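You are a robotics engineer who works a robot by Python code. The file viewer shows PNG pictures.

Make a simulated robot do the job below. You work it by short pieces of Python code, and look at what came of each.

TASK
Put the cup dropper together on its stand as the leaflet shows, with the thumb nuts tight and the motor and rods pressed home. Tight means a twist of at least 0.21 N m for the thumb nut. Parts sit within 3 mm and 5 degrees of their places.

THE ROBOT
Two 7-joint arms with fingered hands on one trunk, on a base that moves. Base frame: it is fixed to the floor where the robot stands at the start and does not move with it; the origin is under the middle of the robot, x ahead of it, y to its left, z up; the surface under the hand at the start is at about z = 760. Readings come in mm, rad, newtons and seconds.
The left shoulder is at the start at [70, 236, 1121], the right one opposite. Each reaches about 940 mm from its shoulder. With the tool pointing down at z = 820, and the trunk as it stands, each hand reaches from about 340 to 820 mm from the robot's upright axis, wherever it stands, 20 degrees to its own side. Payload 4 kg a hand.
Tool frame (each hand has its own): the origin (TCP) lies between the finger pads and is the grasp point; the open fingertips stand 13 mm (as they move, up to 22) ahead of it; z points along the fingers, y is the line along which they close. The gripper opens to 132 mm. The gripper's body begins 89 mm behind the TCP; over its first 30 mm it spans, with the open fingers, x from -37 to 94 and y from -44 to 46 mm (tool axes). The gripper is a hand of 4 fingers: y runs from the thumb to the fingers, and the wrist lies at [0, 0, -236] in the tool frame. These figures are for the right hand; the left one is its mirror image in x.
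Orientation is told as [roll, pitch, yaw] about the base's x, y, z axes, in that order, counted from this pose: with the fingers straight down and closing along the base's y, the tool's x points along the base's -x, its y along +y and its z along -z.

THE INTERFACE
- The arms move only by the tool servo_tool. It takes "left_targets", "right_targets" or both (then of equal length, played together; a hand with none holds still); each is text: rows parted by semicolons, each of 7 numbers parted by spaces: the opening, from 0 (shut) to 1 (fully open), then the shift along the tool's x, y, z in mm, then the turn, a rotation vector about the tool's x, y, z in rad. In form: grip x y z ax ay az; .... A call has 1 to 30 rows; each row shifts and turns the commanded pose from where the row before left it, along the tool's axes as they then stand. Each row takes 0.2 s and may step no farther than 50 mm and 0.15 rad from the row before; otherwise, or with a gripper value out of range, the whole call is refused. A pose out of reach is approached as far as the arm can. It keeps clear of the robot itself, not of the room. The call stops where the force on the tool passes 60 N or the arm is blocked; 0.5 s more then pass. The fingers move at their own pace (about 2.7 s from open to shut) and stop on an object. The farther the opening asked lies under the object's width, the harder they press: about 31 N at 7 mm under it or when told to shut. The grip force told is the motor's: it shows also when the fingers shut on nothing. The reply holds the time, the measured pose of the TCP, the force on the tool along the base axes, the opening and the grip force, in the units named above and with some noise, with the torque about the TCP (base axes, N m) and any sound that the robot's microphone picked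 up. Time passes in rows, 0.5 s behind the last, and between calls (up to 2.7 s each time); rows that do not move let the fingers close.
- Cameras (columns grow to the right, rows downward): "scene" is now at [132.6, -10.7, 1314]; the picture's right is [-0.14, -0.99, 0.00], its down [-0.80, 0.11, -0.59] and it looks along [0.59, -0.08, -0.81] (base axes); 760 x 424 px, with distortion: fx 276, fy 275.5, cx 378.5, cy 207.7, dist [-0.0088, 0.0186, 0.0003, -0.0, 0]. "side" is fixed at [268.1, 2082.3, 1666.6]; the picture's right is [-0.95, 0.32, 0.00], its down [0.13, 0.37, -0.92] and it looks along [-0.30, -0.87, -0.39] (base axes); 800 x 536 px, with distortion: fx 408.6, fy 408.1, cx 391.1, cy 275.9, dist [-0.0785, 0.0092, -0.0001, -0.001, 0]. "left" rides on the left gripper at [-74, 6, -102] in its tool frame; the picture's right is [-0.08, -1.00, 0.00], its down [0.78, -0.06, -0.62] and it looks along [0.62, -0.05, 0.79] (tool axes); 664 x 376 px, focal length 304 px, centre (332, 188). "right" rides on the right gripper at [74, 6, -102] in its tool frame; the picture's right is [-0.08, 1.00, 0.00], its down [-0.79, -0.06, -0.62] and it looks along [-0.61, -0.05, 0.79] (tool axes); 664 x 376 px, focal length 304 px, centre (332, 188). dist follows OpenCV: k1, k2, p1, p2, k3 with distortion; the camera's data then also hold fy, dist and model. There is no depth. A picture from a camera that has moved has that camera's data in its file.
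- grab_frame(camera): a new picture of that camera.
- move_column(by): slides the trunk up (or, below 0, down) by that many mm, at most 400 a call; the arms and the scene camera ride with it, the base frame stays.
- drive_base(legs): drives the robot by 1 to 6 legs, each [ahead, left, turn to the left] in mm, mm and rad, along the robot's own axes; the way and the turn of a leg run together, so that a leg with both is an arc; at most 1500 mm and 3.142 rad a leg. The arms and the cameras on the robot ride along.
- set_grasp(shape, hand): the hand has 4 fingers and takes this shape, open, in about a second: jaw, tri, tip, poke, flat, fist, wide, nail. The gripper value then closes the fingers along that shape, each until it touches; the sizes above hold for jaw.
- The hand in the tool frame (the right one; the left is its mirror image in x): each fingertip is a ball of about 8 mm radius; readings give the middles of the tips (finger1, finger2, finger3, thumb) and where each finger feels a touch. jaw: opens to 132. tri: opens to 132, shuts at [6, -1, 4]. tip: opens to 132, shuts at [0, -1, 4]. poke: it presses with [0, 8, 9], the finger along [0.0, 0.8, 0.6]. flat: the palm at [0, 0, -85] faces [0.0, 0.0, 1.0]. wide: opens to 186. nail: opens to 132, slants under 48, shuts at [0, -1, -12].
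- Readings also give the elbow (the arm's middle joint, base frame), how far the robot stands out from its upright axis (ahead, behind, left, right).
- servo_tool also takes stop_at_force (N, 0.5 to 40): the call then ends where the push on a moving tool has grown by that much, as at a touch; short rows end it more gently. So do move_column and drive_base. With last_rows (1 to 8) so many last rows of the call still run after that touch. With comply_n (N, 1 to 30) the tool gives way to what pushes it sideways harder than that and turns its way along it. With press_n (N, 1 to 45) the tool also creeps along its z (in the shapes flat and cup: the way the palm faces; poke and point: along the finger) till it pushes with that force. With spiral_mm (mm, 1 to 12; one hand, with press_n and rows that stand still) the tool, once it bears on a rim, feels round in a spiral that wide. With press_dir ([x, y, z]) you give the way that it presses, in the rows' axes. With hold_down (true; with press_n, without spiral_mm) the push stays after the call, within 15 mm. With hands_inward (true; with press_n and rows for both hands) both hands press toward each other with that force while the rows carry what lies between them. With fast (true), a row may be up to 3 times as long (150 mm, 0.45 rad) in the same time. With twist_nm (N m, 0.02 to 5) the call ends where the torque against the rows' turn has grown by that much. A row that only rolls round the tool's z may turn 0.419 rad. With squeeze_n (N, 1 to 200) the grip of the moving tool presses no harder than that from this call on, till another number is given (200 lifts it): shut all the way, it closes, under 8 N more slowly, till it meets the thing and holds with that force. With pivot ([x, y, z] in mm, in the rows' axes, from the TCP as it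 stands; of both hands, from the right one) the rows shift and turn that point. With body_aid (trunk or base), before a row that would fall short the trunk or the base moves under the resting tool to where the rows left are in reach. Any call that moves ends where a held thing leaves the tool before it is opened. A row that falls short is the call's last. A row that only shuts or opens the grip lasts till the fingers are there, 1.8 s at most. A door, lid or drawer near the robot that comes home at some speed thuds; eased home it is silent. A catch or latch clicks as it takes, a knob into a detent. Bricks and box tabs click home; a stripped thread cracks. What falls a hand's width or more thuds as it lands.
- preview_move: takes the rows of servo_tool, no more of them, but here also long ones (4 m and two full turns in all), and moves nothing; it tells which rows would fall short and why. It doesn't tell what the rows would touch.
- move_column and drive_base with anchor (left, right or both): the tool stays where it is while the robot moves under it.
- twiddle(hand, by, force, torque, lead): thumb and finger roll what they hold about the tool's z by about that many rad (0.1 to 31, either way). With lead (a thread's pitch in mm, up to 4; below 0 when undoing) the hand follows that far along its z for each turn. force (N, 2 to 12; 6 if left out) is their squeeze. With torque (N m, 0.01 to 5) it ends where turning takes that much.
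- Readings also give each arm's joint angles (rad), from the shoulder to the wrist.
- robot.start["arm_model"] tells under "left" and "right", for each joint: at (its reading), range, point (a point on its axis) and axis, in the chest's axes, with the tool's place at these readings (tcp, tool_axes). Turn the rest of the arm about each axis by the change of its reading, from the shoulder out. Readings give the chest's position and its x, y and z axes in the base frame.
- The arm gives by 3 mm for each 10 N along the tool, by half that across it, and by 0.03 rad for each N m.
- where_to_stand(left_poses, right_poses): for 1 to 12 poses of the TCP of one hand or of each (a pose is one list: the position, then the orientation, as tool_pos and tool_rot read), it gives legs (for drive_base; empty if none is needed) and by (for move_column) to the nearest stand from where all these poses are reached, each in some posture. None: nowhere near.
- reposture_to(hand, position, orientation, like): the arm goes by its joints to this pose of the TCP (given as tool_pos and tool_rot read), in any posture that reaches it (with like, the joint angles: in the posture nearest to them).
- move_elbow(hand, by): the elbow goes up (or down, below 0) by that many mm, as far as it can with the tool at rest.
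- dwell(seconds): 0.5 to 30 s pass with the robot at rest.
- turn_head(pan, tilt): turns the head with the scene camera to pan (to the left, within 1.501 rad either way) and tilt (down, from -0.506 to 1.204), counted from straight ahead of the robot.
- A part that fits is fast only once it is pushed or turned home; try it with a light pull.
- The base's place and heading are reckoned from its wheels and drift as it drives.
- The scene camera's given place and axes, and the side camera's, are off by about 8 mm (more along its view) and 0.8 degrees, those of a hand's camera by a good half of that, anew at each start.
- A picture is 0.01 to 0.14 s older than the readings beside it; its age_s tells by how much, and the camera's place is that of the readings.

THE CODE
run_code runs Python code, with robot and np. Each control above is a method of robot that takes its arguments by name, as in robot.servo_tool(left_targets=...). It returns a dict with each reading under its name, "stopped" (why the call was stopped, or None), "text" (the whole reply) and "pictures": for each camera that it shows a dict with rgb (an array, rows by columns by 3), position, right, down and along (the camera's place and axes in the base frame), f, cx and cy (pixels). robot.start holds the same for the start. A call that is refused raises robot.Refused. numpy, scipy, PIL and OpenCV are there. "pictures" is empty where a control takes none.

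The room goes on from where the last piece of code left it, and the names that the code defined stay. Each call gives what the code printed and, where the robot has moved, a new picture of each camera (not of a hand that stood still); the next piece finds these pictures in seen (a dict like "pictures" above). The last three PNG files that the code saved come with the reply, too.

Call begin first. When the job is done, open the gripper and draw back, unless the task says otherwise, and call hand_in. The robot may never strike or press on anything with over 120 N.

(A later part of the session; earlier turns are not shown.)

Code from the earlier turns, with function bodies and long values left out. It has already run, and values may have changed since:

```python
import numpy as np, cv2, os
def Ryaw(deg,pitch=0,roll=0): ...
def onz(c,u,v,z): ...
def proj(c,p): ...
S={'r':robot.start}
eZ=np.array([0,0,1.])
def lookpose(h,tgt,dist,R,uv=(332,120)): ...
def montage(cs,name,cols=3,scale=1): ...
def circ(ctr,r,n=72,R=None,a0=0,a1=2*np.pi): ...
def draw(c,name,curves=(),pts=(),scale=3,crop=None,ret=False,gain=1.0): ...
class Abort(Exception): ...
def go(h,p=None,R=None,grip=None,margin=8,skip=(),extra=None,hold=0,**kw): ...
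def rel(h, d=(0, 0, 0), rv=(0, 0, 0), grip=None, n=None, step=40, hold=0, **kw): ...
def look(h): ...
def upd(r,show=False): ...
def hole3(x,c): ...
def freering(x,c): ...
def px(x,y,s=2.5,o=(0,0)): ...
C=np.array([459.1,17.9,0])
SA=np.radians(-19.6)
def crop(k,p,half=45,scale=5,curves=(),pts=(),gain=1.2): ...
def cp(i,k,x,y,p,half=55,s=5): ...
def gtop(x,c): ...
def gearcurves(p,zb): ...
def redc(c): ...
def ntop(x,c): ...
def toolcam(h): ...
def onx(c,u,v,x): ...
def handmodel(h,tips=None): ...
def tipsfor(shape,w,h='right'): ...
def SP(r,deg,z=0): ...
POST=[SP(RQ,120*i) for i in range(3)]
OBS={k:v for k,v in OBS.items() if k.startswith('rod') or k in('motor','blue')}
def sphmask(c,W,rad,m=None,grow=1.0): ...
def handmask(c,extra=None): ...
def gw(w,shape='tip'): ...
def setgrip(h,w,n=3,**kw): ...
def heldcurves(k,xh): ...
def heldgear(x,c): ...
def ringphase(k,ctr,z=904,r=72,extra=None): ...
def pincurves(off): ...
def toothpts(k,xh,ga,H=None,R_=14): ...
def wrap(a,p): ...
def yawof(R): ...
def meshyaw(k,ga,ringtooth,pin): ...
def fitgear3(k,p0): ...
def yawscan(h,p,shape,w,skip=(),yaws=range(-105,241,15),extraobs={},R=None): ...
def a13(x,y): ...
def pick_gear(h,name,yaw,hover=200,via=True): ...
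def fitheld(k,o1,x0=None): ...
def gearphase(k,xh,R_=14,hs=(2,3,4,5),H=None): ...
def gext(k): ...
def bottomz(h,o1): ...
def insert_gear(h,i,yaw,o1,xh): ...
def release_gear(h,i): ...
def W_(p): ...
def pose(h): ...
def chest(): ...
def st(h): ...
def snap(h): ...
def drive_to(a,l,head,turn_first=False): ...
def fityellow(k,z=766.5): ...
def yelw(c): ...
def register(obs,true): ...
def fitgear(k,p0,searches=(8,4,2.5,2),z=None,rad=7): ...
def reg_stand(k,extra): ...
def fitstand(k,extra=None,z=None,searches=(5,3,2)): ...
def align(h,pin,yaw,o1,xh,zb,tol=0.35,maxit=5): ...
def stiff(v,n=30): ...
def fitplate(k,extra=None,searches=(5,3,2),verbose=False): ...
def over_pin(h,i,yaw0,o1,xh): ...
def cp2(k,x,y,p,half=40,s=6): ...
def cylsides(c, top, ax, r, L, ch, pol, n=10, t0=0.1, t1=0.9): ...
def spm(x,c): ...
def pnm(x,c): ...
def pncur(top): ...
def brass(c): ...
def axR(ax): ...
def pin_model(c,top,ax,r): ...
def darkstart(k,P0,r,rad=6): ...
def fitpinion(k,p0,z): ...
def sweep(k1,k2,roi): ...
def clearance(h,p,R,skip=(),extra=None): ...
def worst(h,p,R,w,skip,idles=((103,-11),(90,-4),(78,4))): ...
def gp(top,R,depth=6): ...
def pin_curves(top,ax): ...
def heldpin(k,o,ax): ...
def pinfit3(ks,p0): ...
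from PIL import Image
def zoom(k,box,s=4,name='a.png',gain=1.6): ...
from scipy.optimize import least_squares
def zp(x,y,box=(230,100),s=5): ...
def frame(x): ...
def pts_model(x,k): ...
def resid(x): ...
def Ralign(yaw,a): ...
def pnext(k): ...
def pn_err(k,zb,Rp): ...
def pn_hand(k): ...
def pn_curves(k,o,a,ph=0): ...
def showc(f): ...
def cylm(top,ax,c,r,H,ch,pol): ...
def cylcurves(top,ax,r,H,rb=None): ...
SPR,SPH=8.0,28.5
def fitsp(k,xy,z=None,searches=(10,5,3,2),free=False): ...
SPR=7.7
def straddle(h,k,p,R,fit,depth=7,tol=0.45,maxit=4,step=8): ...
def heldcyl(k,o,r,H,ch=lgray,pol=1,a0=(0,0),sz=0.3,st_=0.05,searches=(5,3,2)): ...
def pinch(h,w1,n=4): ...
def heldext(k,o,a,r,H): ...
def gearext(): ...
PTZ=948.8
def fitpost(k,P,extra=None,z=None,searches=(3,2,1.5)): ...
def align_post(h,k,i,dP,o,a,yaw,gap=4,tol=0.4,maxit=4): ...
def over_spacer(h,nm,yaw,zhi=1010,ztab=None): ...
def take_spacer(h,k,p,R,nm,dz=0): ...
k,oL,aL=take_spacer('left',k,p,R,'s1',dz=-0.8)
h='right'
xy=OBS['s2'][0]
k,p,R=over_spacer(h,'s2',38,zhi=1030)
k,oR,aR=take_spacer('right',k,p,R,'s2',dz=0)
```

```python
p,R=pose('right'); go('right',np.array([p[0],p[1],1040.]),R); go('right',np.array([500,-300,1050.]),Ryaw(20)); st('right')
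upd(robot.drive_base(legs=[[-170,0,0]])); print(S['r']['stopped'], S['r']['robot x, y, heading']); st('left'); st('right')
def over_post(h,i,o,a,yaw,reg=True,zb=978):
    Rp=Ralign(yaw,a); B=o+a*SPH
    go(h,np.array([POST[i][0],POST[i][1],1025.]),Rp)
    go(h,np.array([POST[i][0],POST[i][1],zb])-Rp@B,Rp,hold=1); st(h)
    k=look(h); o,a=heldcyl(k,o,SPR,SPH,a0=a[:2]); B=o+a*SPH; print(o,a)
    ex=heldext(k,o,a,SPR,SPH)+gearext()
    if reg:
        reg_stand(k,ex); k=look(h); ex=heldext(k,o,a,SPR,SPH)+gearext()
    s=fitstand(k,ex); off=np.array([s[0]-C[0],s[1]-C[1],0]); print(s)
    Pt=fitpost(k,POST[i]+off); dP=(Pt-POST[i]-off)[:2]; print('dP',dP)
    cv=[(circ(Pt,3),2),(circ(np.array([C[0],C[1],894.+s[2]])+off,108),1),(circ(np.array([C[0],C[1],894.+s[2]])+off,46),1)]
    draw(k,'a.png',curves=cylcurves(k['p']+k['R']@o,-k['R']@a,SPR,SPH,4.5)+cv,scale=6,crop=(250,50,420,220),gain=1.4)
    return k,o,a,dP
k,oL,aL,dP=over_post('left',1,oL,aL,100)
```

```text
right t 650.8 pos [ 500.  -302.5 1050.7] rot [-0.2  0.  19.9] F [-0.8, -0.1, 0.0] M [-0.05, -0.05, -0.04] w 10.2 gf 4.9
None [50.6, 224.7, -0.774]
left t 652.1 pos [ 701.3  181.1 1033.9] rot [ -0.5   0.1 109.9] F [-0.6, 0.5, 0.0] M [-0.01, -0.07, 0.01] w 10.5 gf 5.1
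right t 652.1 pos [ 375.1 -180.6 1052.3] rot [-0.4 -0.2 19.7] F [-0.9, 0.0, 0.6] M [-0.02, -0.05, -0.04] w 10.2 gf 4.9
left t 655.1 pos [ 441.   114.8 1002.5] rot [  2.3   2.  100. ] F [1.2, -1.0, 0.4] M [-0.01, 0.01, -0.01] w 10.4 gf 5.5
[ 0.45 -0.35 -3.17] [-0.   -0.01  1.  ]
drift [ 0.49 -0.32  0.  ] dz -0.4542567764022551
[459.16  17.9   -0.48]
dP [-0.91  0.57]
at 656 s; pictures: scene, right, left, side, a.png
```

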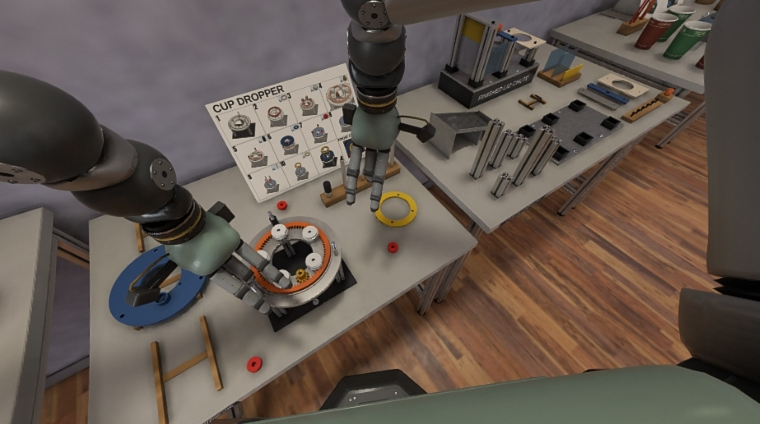

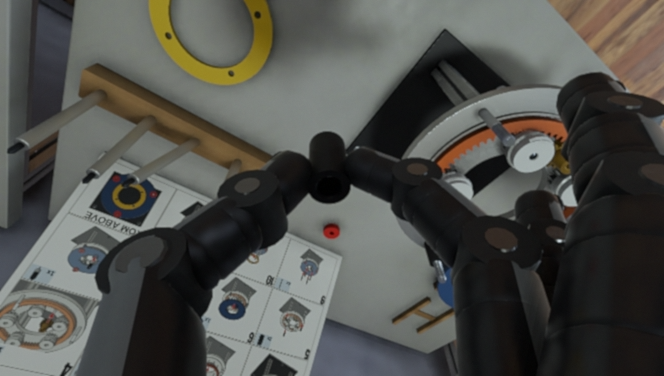

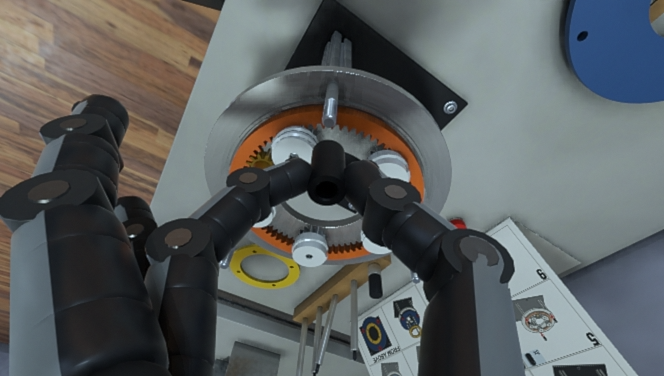

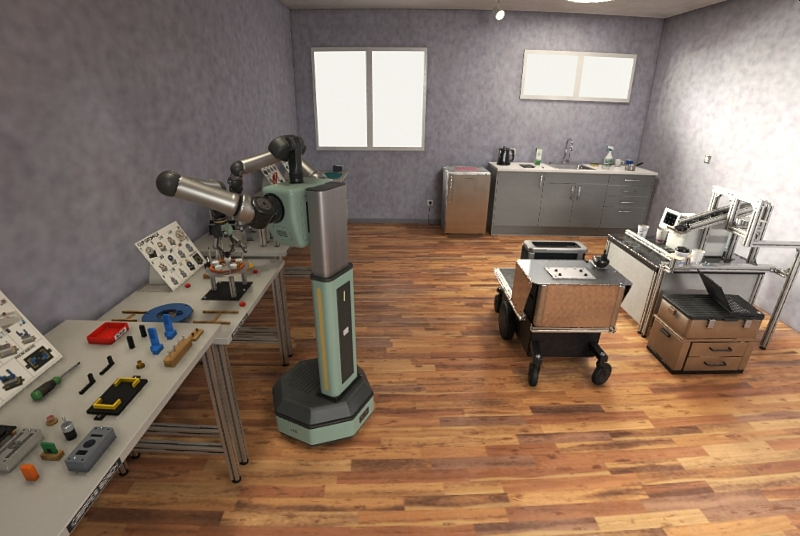

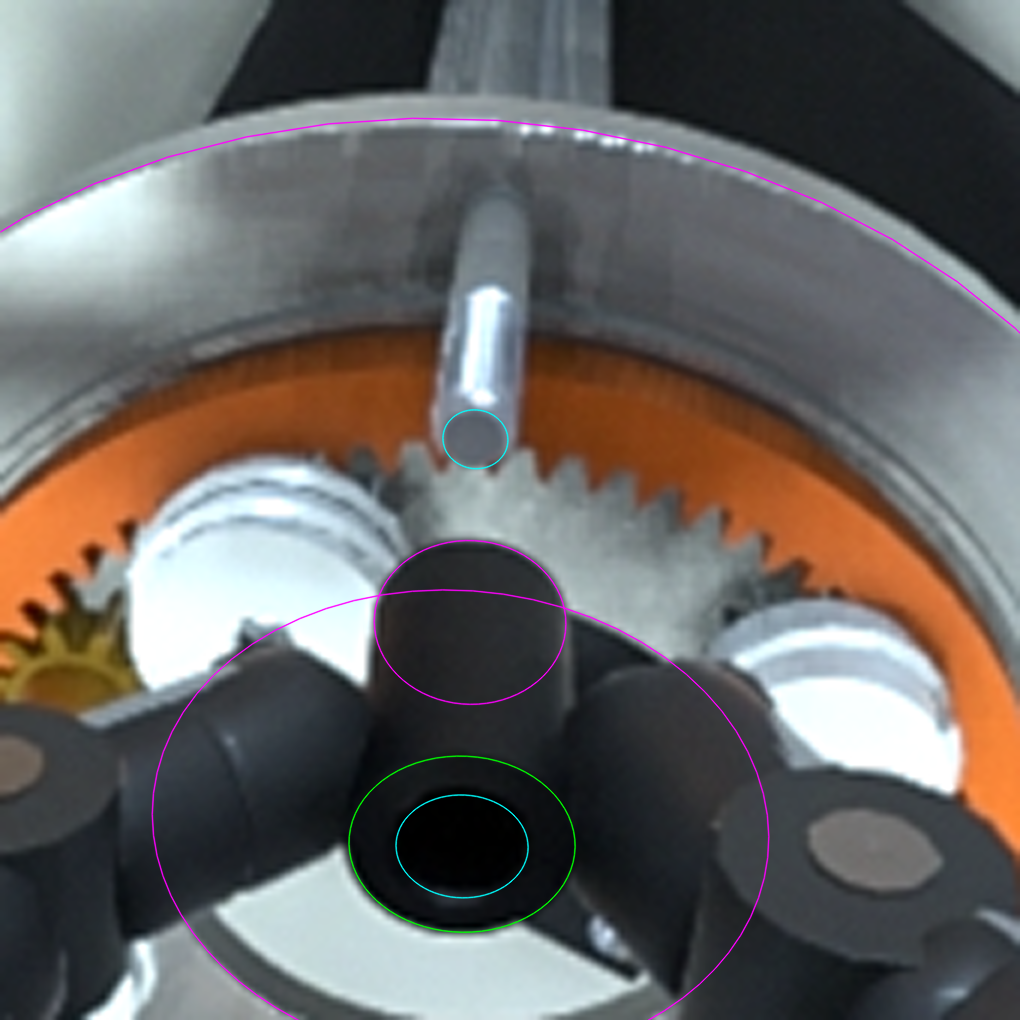

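```python
def put_spacer(h,k,i,dP,o,a,yaw):
    k,o,a=align_post(h,k,i,dP,o,a,yaw)
    rel(h,d=(0,0,-16),n=8,stop_at_force=2.5); st(h)
    if not S['r']['stopped']:
        rel(h,d=(0,0,-46),n=15,stop_at_force=2.5); st(h)
    k=look(h); B=o+a*SPH; b=k['p']+k['R']@B; print('bottom',b)
    if b[2]>897: 
        zoom(k,(250,80,420,250),5,gain=1.3); raise Abort('not down')
    setgrip(h,28,n=4); rel(h,d=(0,0,50),n=6,stop_at_force=4); st(h)
    k=look(h); zoom(k,(250,40,420,210),5,gain=1.3)
    OBS['sp%d'%i]=(POST[i][:2].copy(),8,923)
    return k
k=put_spacer('left',k,1,(-0.9,0.35),oL,aL,100)
```

```text
err [ -1.35   0.57 -25.13] dz -0.48 a [-0.   -0.01  1.  ]
  err [-0.76 -0.63 -0.18] dz -0.19 a [-0.03 -0.    1.  ]
  err [0.43 0.01 0.59] dz -0.15 a [-0.03 -0.01  1.  ]
  err [-0.43 -0.3  -0.38] dz -0.31 a [-0.03 -0.01  1.  ]
  err [-0.46 -0.43 -0.37] dz -0.32 a [-0.03 -0.01  1.  ]
left t 663.7 pos [438.4 116.1 962.9] rot [ 0.2  1.5 99.9] F [-0.1, -0.7, -0.1] M [0.01, 0.0, 0.04] w 10.8 gf 5.3
STOPPED: stopped in row 8 (left hand): the force on the tool changed by as much as was asked; the commanded pose now li
left t 665.8 pos [438.5 115.  943.6] rot [ 0.2  1.5 99.8] F [1.1, -1.1, -0.6] M [-0.02, 0.01, 0.01] w 9.5 gf 5.1
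bottom [439.73 114.03 917.91]
Traceback (most recent call last):
  File "code121", line 13, in <module>
    k=put_spacer('left',k,1,(-0.9,0.35),oL,aL,100)
  File "code121", line 8, in put_spacer
    zoom(k,(250,80,420,250),5,gain=1.3); raise Abort('not down')
                                         ^^^^^^^^^^^^^^^^^^^^^^^
Abort: not down
at 666 s; pictures: scene, left, side, a.png
```

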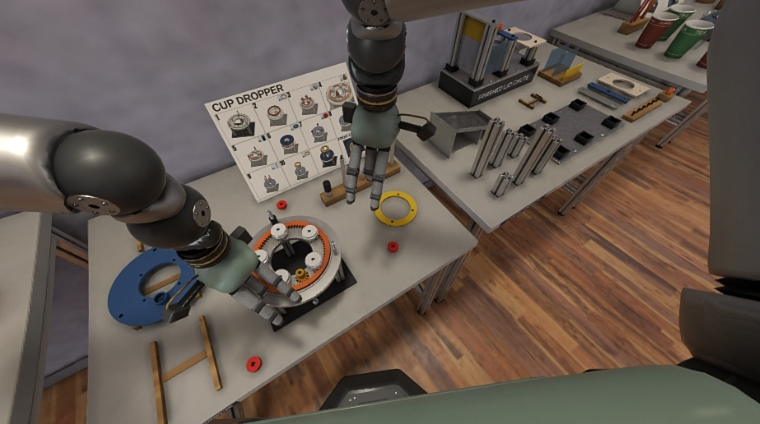

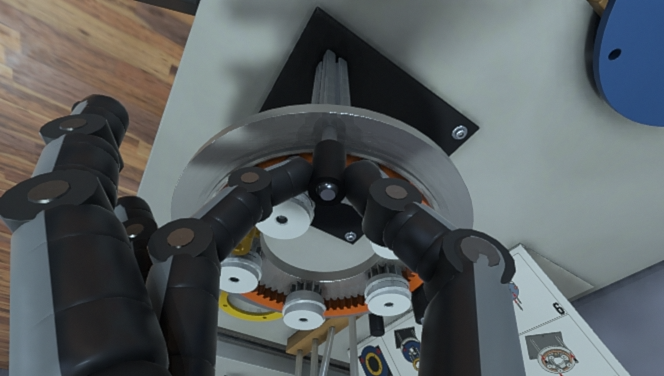

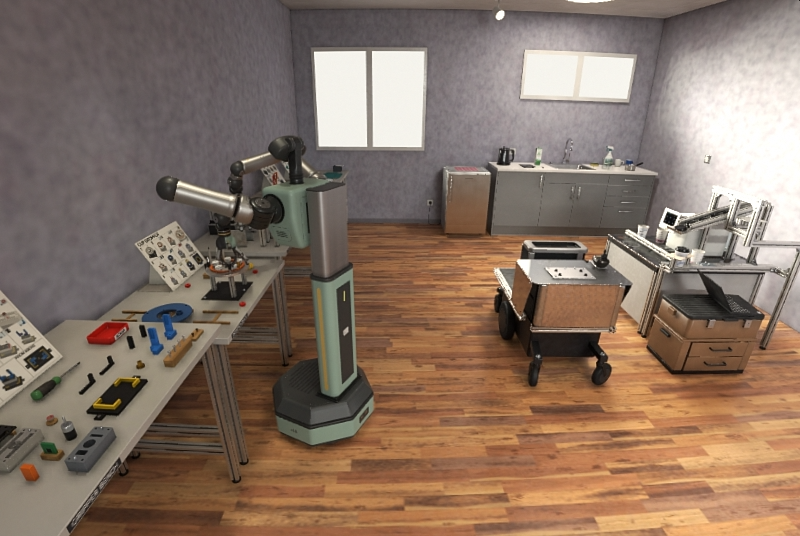

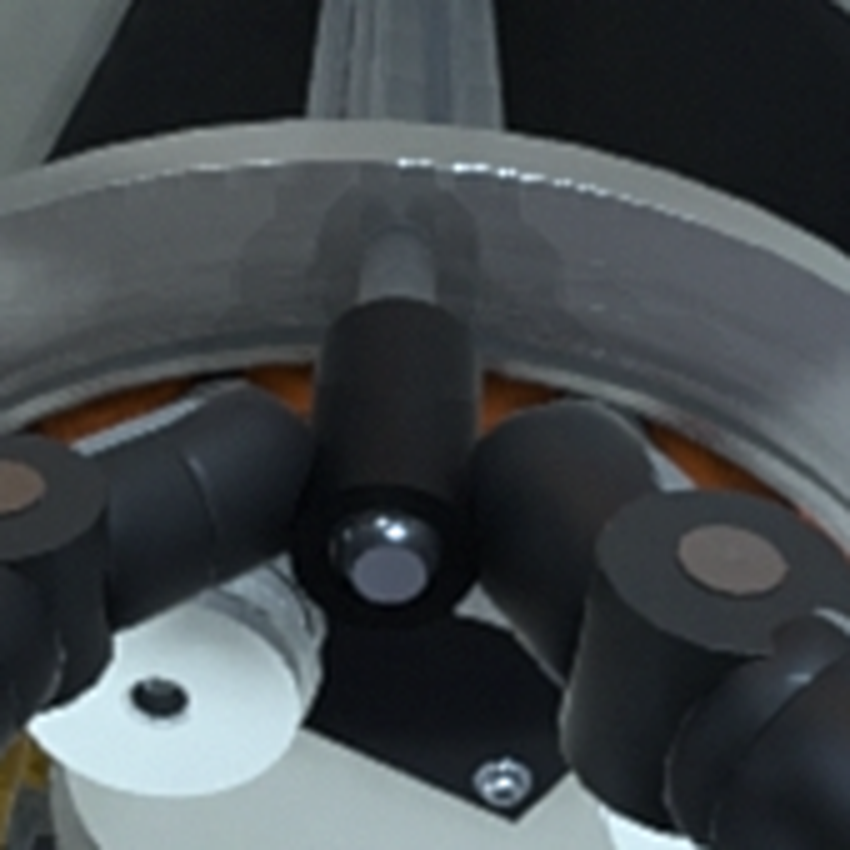

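```python
h='left'
rel(h,d=(0.6,-0.6,0),n=1); rel(h,d=(0,0,-26),n=10,stop_at_force=3.5); st(h)
k=look(h); b=k['p']+k['R']@(oL+aL*SPH); print(b)
if b[2]<897:
    setgrip(h,28,n=4); rel(h,d=(0,0,50),n=6,stop_at_force=4); st(h)
    k=look(h); OBS['sp1']=(POST[1][:2].copy(),8,923)
zoom(k,(250,40,420,210),5,gain=1.3)
```

```text
left t 668.9 pos [438.5 112.8 919.8] rot [ 0.2  1.5 99.9] F [-0.7, -1.0, 2.7] M [0.01, -0.01, 0.0] w 9.5 gf 5.3
[440.54 112.21 893.98]
left t 673.8 pos [439.8 115.5 968.9] rot [ 0.2  1.5 99.8] F [0.3, 0.4, -0.2] M [-0.04, 0.01, 0.0] w 25.4 gf 0.2
at 674 s; pictures: scene, left, side, a.png
```

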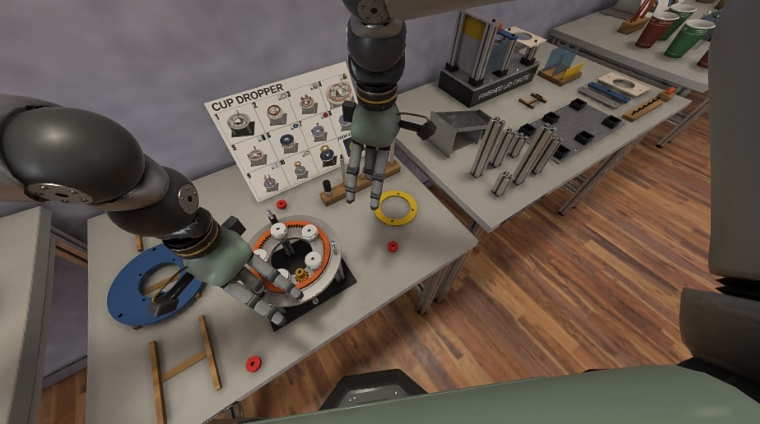

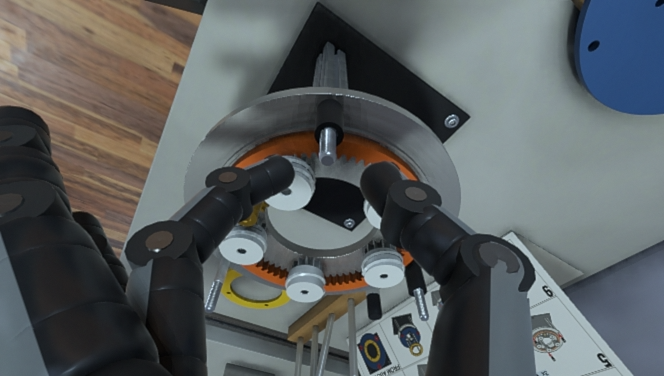

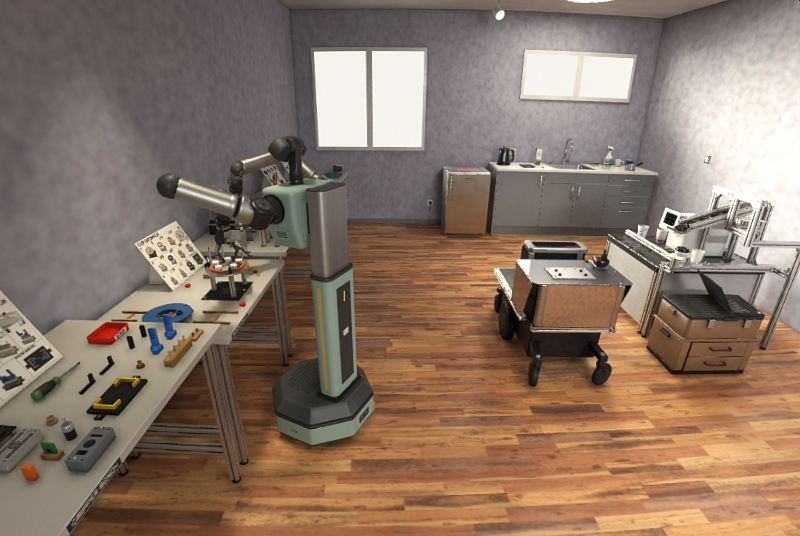

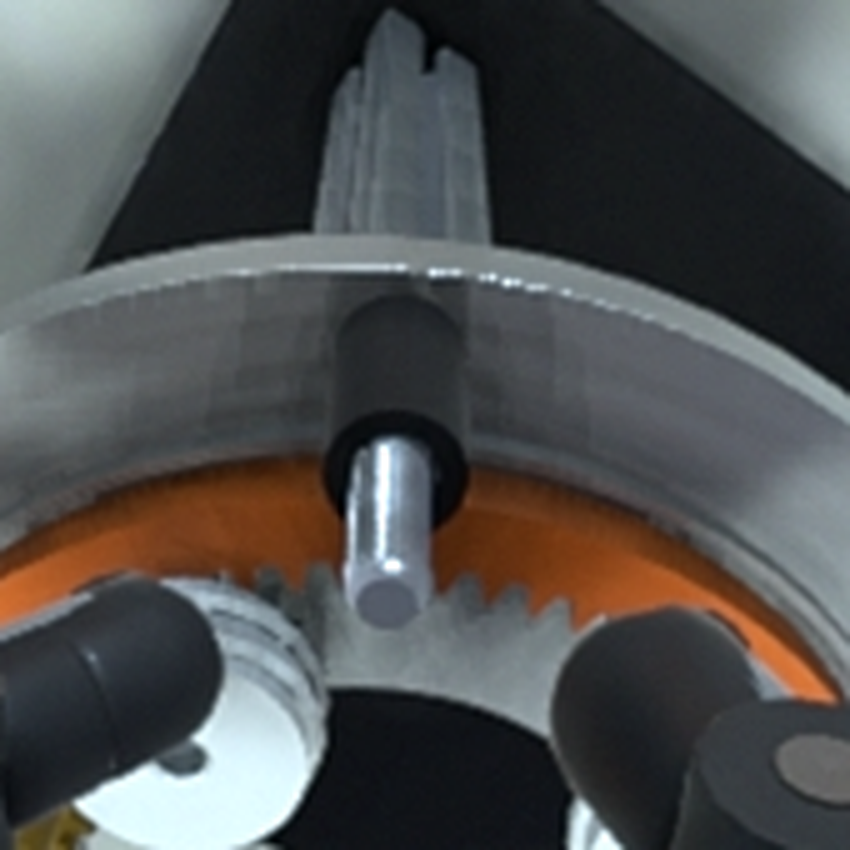

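```python
p,R=pose('left'); go('left',np.array([p[0],p[1],1030.]),R); go('left',np.array([650,200,1030.]),Ryaw(125)); st('left')
k,oR,aR,dP=over_post('right',2,oR,aR,40,reg=False)
```

```text
left t 677.4 pos [ 648.7  196.  1028.7] rot [  0.2   0.  125.7] F [-0.6, 0.5, -0.2] M [0.01, 0.01, -0.02] w 25.3 gf 0.2
right t 679.8 pos [ 385.7  -46.2 1004.9] rot [ 1.8  0.8 40. ] F [0.2, -0.1, -0.6] M [0.04, -0.04, -0.03] w 10.3 gf 5.0
[-1.89 -0.18 -2.49] [ 0.01 -0.04  1.  ]
[458.46  18.14   0.04]
dP [1.19 0.12]
at 680 s; pictures: scene, right, left, side, a.png
```

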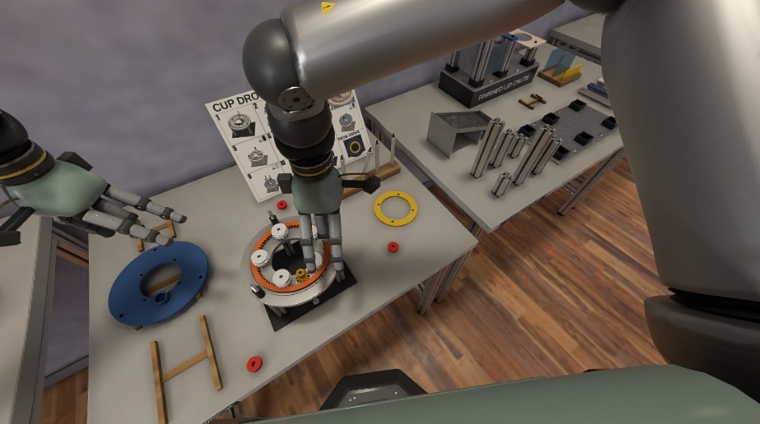

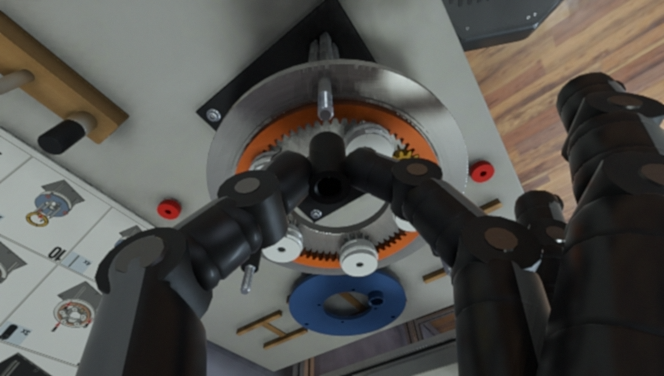

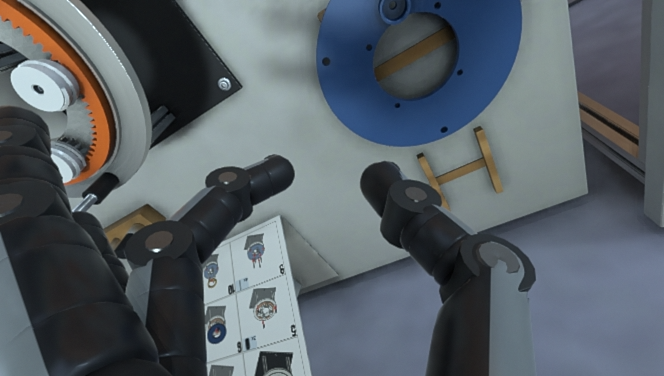

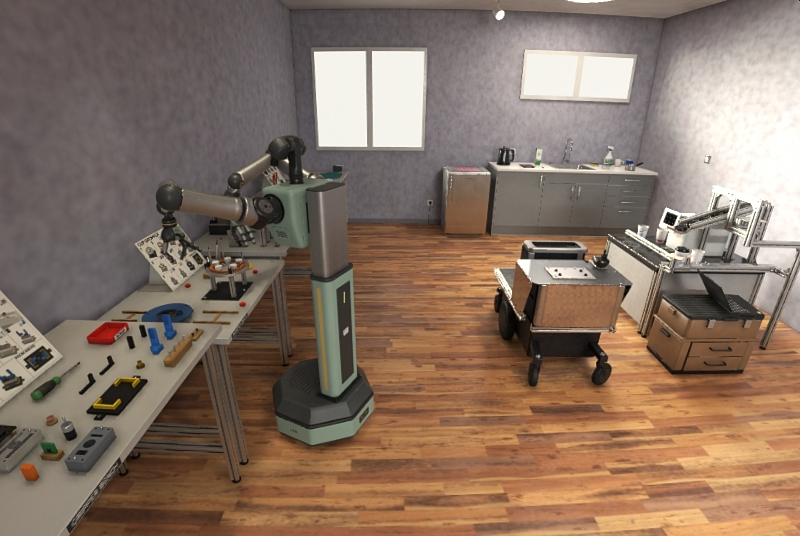

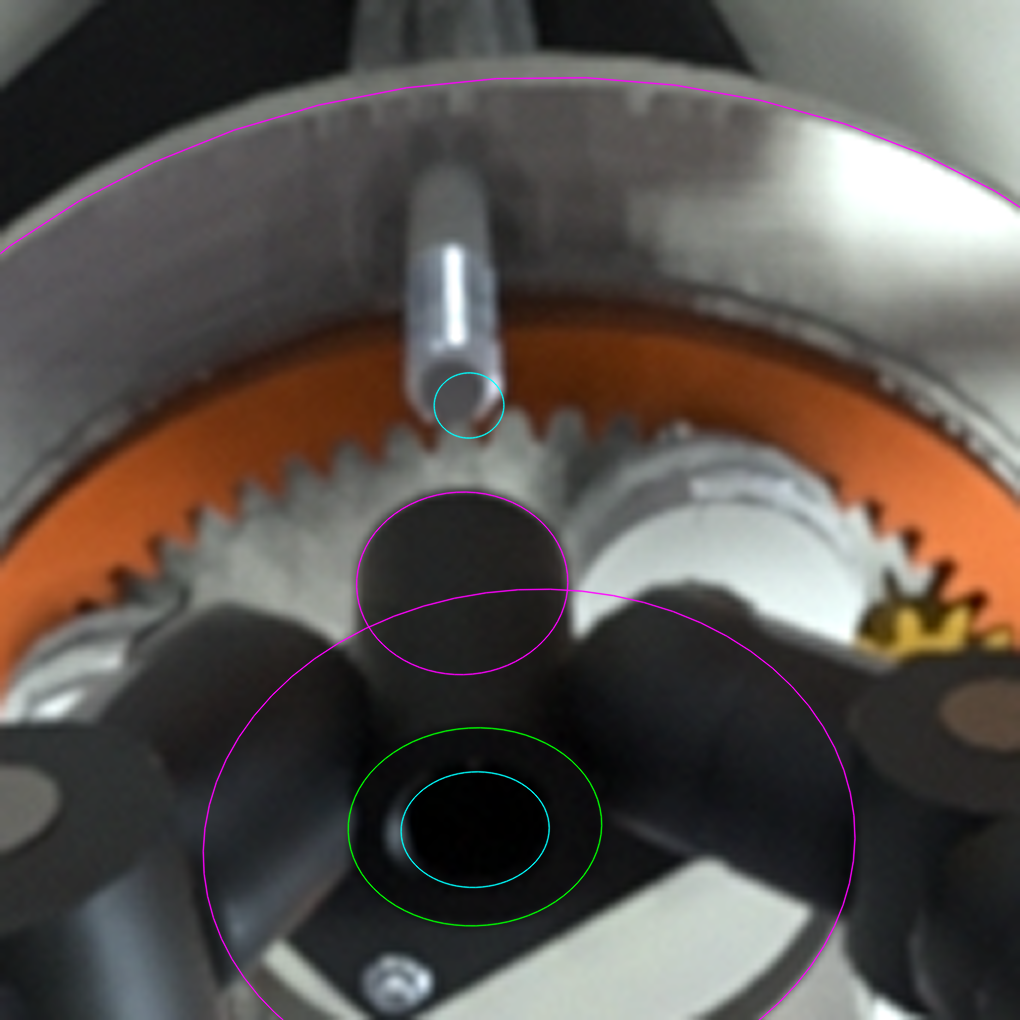

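```python
h='right'
u,v=250+455.5/6-0.5,50+395.5/6-0.5
Pt=onz(k,u,v,PTZ); s=fitstand(k,heldext(k,oR,aR,SPR,SPH)+gearext()); off=np.array([s[0]-C[0],s[1]-C[1],0])
dP=(Pt-POST[2]-off)[:2]; print(dP)
k,oR,aR=align_post(h,k,2,dP,oR,aR,40)
rel(h,d=(0,0,-16),n=8,stop_at_force=2.5); st(h)
if not S['r']['stopped']:
    rel(h,d=(0,0,-46),n=15,stop_at_force=3.5); st(h)
k=look(h); b=k['p']+k['R']@(oR+aR*SPH); print(b)
if b[2]<897:
    setgrip(h,28,n=4); rel(h,d=(0,0,50),n=6,stop_at_force=4); st(h)
    k=look(h); OBS['sp2']=(POST[2][:2].copy(),8,923)
zoom(k,(250,40,420,210),5,gain=1.3)
```

```text
[ 1.07 -1.39]
  err [ -1.01  -0.78 -26.52] dz 0.04 a [ 0.01 -0.04  1.  ]
  err [ 1.77 -0.73  1.2 ] dz -0.16 a [ 0.02 -0.03  1.  ]
  err [ 0.05  0.38 -0.64] dz -0.08 a [ 0.02 -0.03  1.  ]
right t 685.5 pos [384.3 -48.1 962.2] rot [ 1.5 -0.9 40.1] F [0.9, -0.3, -0.3] M [-0.02, 0.04, -0.04] w 10.4 gf 5.1
STOPPED: stopped in row 15 (right hand): the force on the tool changed by as much as was asked; the commanded pose now 
right t 689.1 pos [385.  -47.1 920.9] rot [ 1.5 -0.9 40. ] F [-1.0, -1.0, 0.4] M [-0.01, 0.02, 0.01] w 10.6 gf 5.2
[386.97 -45.8  895.41]
right t 694.0 pos [383.6 -48.5 969.4] rot [ 1.5 -0.9 40. ] F [-0.2, -0.2, 0.0] M [-0.02, -0.01, 0.0] w 26.4 gf 0.0
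at 695 s; pictures: scene, right, side, a.png
```

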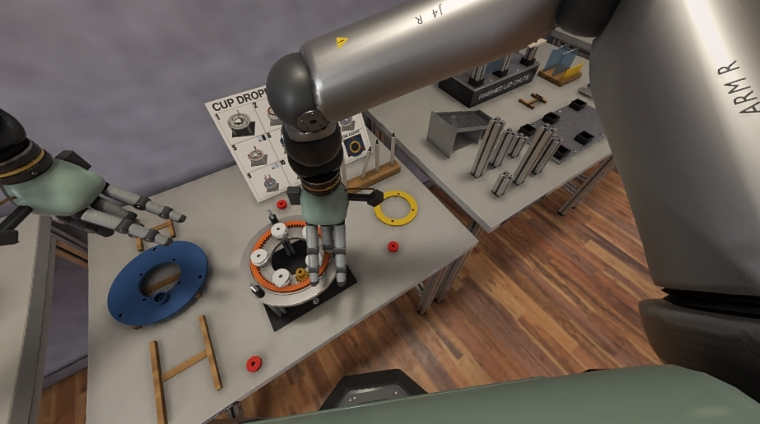

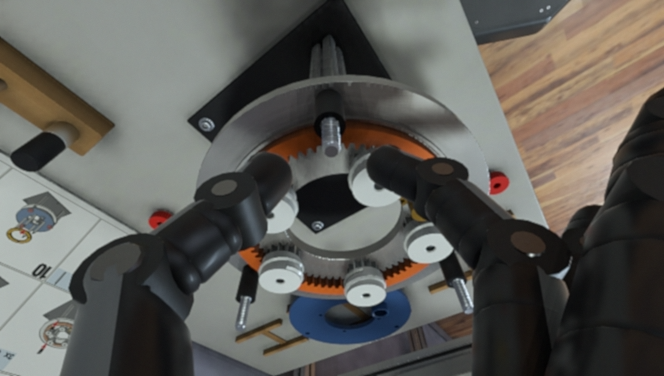

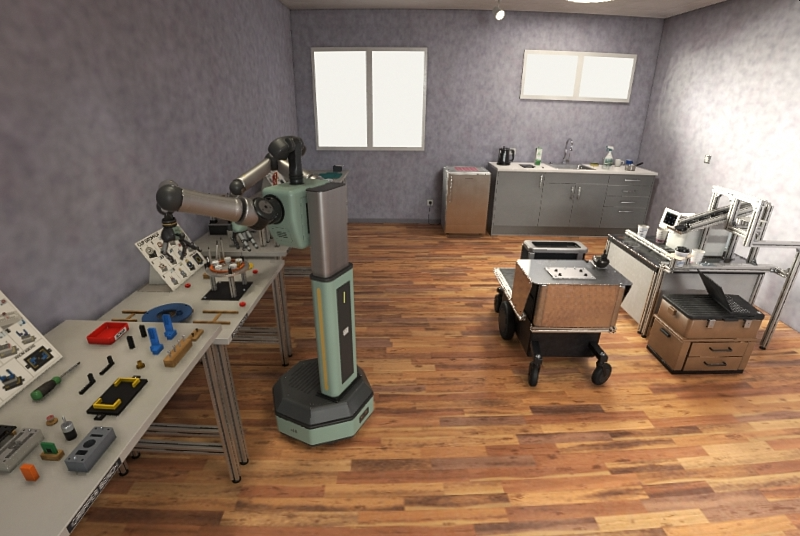

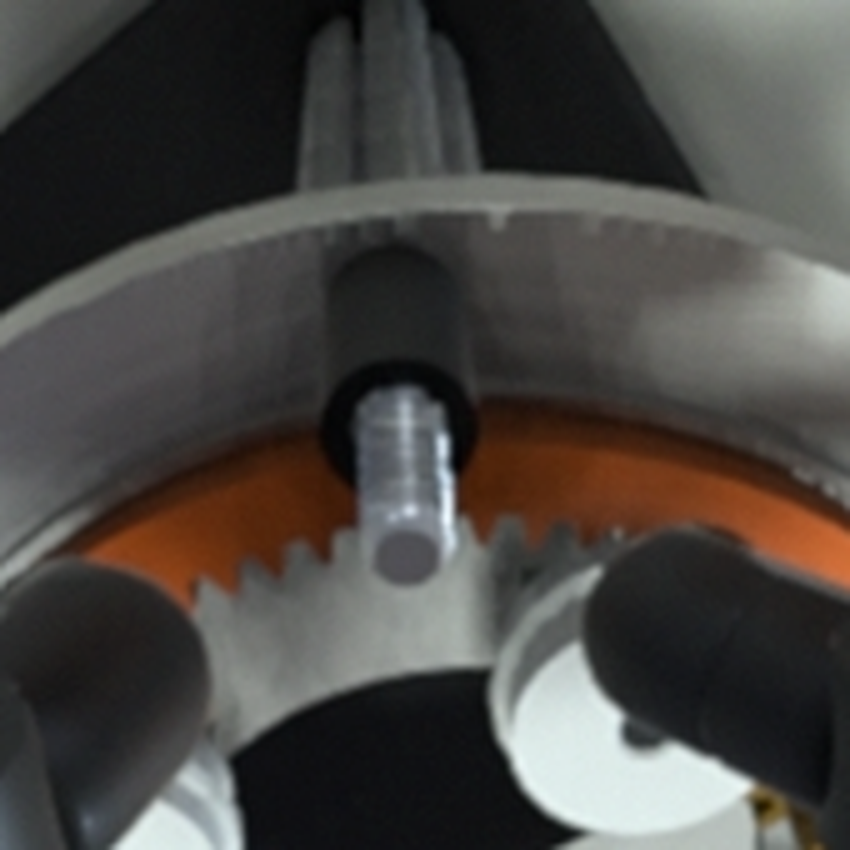

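```python
h='right'
p,R=pose(h); go(h,np.array([p[0],p[1],1030.]),R,grip=gw(110))
V=[]
tgt=np.array([C[0],C[1],915.])
for yaw,dist in ((40,250),(-20,250),(90,250)):
    R=Ryaw(yaw); p=lookpose(h,tgt,dist,R,uv=(332,110)); print(yaw,p)
    try:
        go(h,p,R,hold=1); V.append(look(h))
    except Abort as e: print('abort',str(e)[:200])
montage([Image.fromarray(v['rgb'][0:260,160:500]).resize((680,520),Image.LANCZOS) for v in V],'a.png',cols=2)
```

```text
40 [ 438.75    2.74 1043.3 ]
-20 [ 435.8    27.94 1043.3 ]
90 [ 457.63   -7.43 1043.3 ]
at 704 s; pictures: scene, right, side, a.png
```

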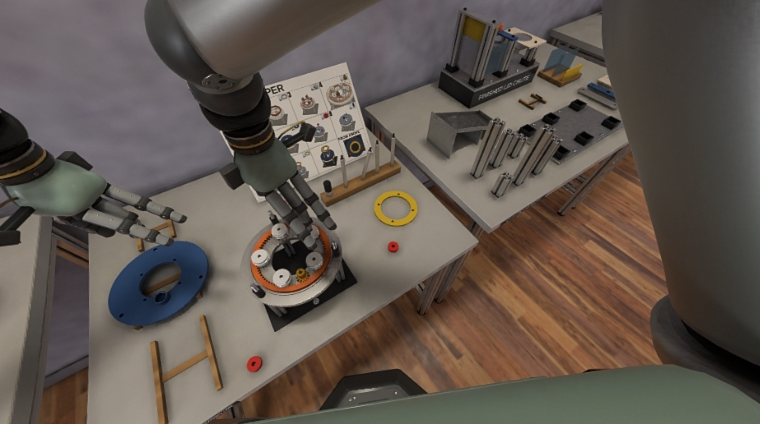

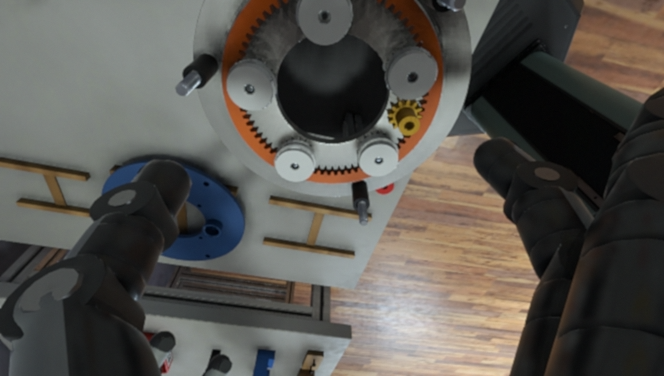

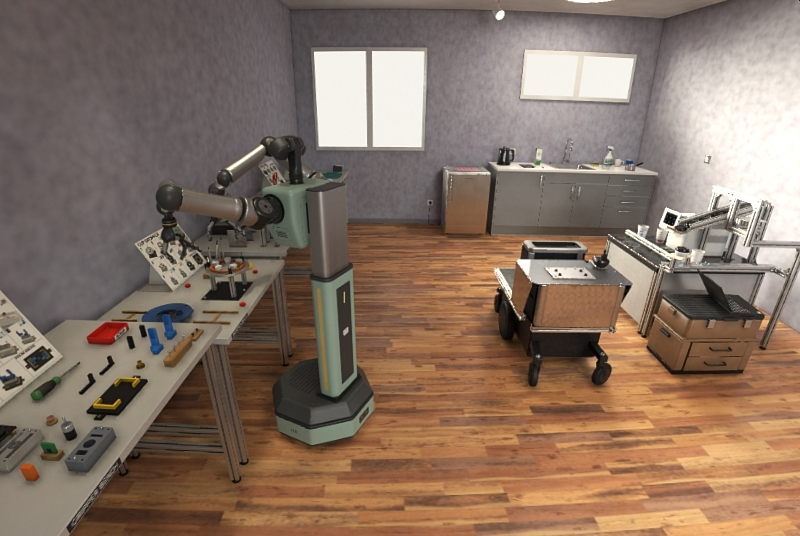

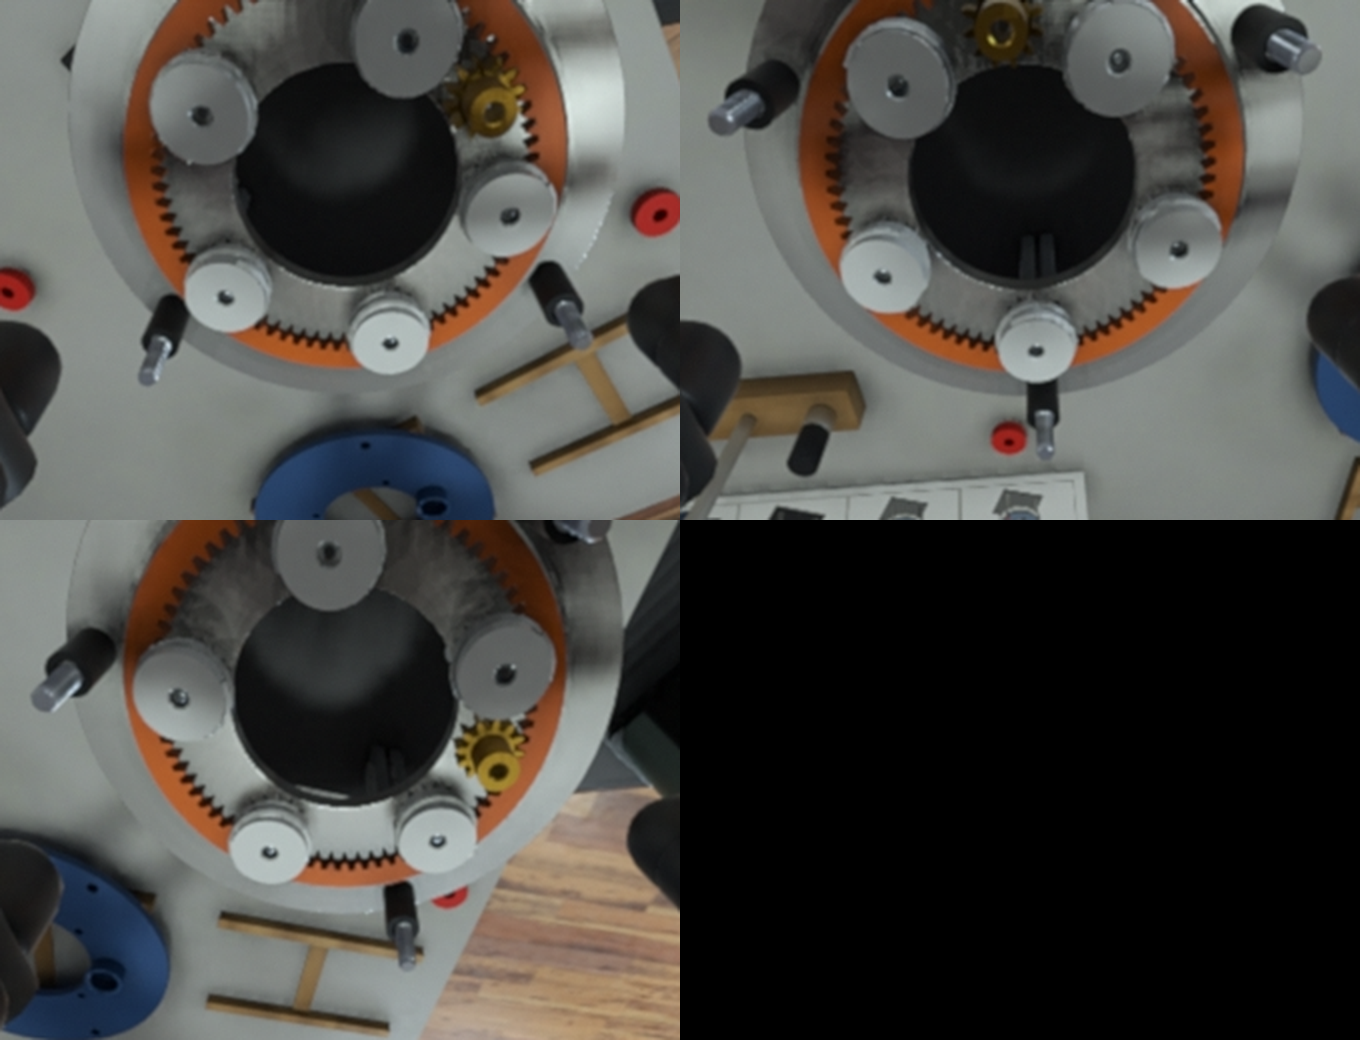

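```python
def tri3(obs,p0):
    s=least_squares(lambda p:np.concatenate([proj(c,p)-np.array(u) for c,u in obs]),p0); return s.x,np.sqrt(np.mean(s.fun**2))
m=lambda x,y:(160+(x+.5)/2-.5,(y+.5)/2-.5)
D={'pinion':[(494,112),(320,31),(499,252)],'g3':[(407,40),(218,86),(506,154)],'g4':[(202,116),(202,276),(328,32)],'g0':[(225,297),(356,351),(179,177)],'g1':[(390,343),(499,249),(269,332)],'g2':[(511,215),(440,60),(437,321)],
   'post0':[(148,378),(366,450),(42,180)],'post1':[(581,340),(628,61),(408,440)]}
offs=[]
for v in V:
    s=fitstand(v,gearext()); offs.append(np.array([s[0]-C[0],s[1]-C[1],s[2]])); print(s)
for nm,us in D.items():
    s=least_squares(lambda p:np.concatenate([proj(c,p+o_)-np.array(m(*u)) for c,u,o_ in zip(V,us,offs)]),[C[0],C[1],920])
    d=s.x[:2]-C[:2]; print(nm,np.round(s.x,1),'r',round(np.hypot(*d),1),'ang',round((np.degrees(np.arctan2(d[1],d[0]))+19.6)%360,1),'rms',round(np.sqrt(np.mean(s.fun**2)),2))
```

```text
[458.52  18.79  -0.87]
[458.1   18.04  -0.31]
[457.53  19.17  -0.37]
pinion [401.9  36.2 922.4] r 60.0 ang 181.8 rms 0.64
g3 [402.2  -0.4 921.4] r 59.8 ang 217.4 rms 0.88
g4 [459.1 -42.3 920.6] r 60.2 ang 289.6 rms 0.46
g0 [516.3  -2.1 920.9] r 60.6 ang 0.3 rms 0.45
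g1 [495.5  66.3 921. ] r 60.5 ang 72.7 rms 0.25
g2 [424.8  66.9 921. ] r 59.8 ang 144.6 rms 0.59
post0 [552.5 -13.  943.6] r 98.4 ang 1.3 rms 0.14
post1 [440.7 112.8 944.7] r 96.7 ang 120.6 rms 1.01
at 704 s; pictures: none, as the robot has not moved
```

```python
SA=-18.9 if abs(SA)>1 else np.radians(-18.9)
print('SA',SA, SP(97,0,0), POST[0])
go('right',np.array([360,-240,1060.]),Ryaw(10)); st('right')
h='left'; VB=[]
tgt=np.array([733.2,238.5,781.])
p,R=pose(h); go(h,p,R,grip=gw(130))
for yaw,dist in ((125,290),(70,290),(180,290),(215,270)):
    R=Ryaw(yaw); p=lookpose(h,tgt,dist,R,uv=(332,140)); print(yaw,p)
    try:
        go(h,p,R,hold=1); VB.append(look(h))
    except Abort as e: print('abort',str(e)[:200])
montage([Image.fromarray(np.clip(v['rgb'][0:280,160:500]*1.3,0,255).astype(np.uint8)).resize((680,560),Image.LANCZOS) for v in VB],'a.png',cols=2)
```

```text
SA -0.32986722862692824 [550.87 -13.52   0.  ] [550.48 -14.64   0.  ]
right t 707.2 pos [ 359.5 -239.9 1060.5] rot [-0.1  0.2 10.4] F [1.1, 0.6, 0.2] M [-0.02, -0.02, -0.01] w 108.1 gf 0.0
125 [691.37 290.74 933.32]
70 [752.   302.73 933.32]
180 [666.41 234.2  933.32]
215 [688.5  202.82 915.85]
at 721 s; pictures: scene, right, left, side, a.png
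```

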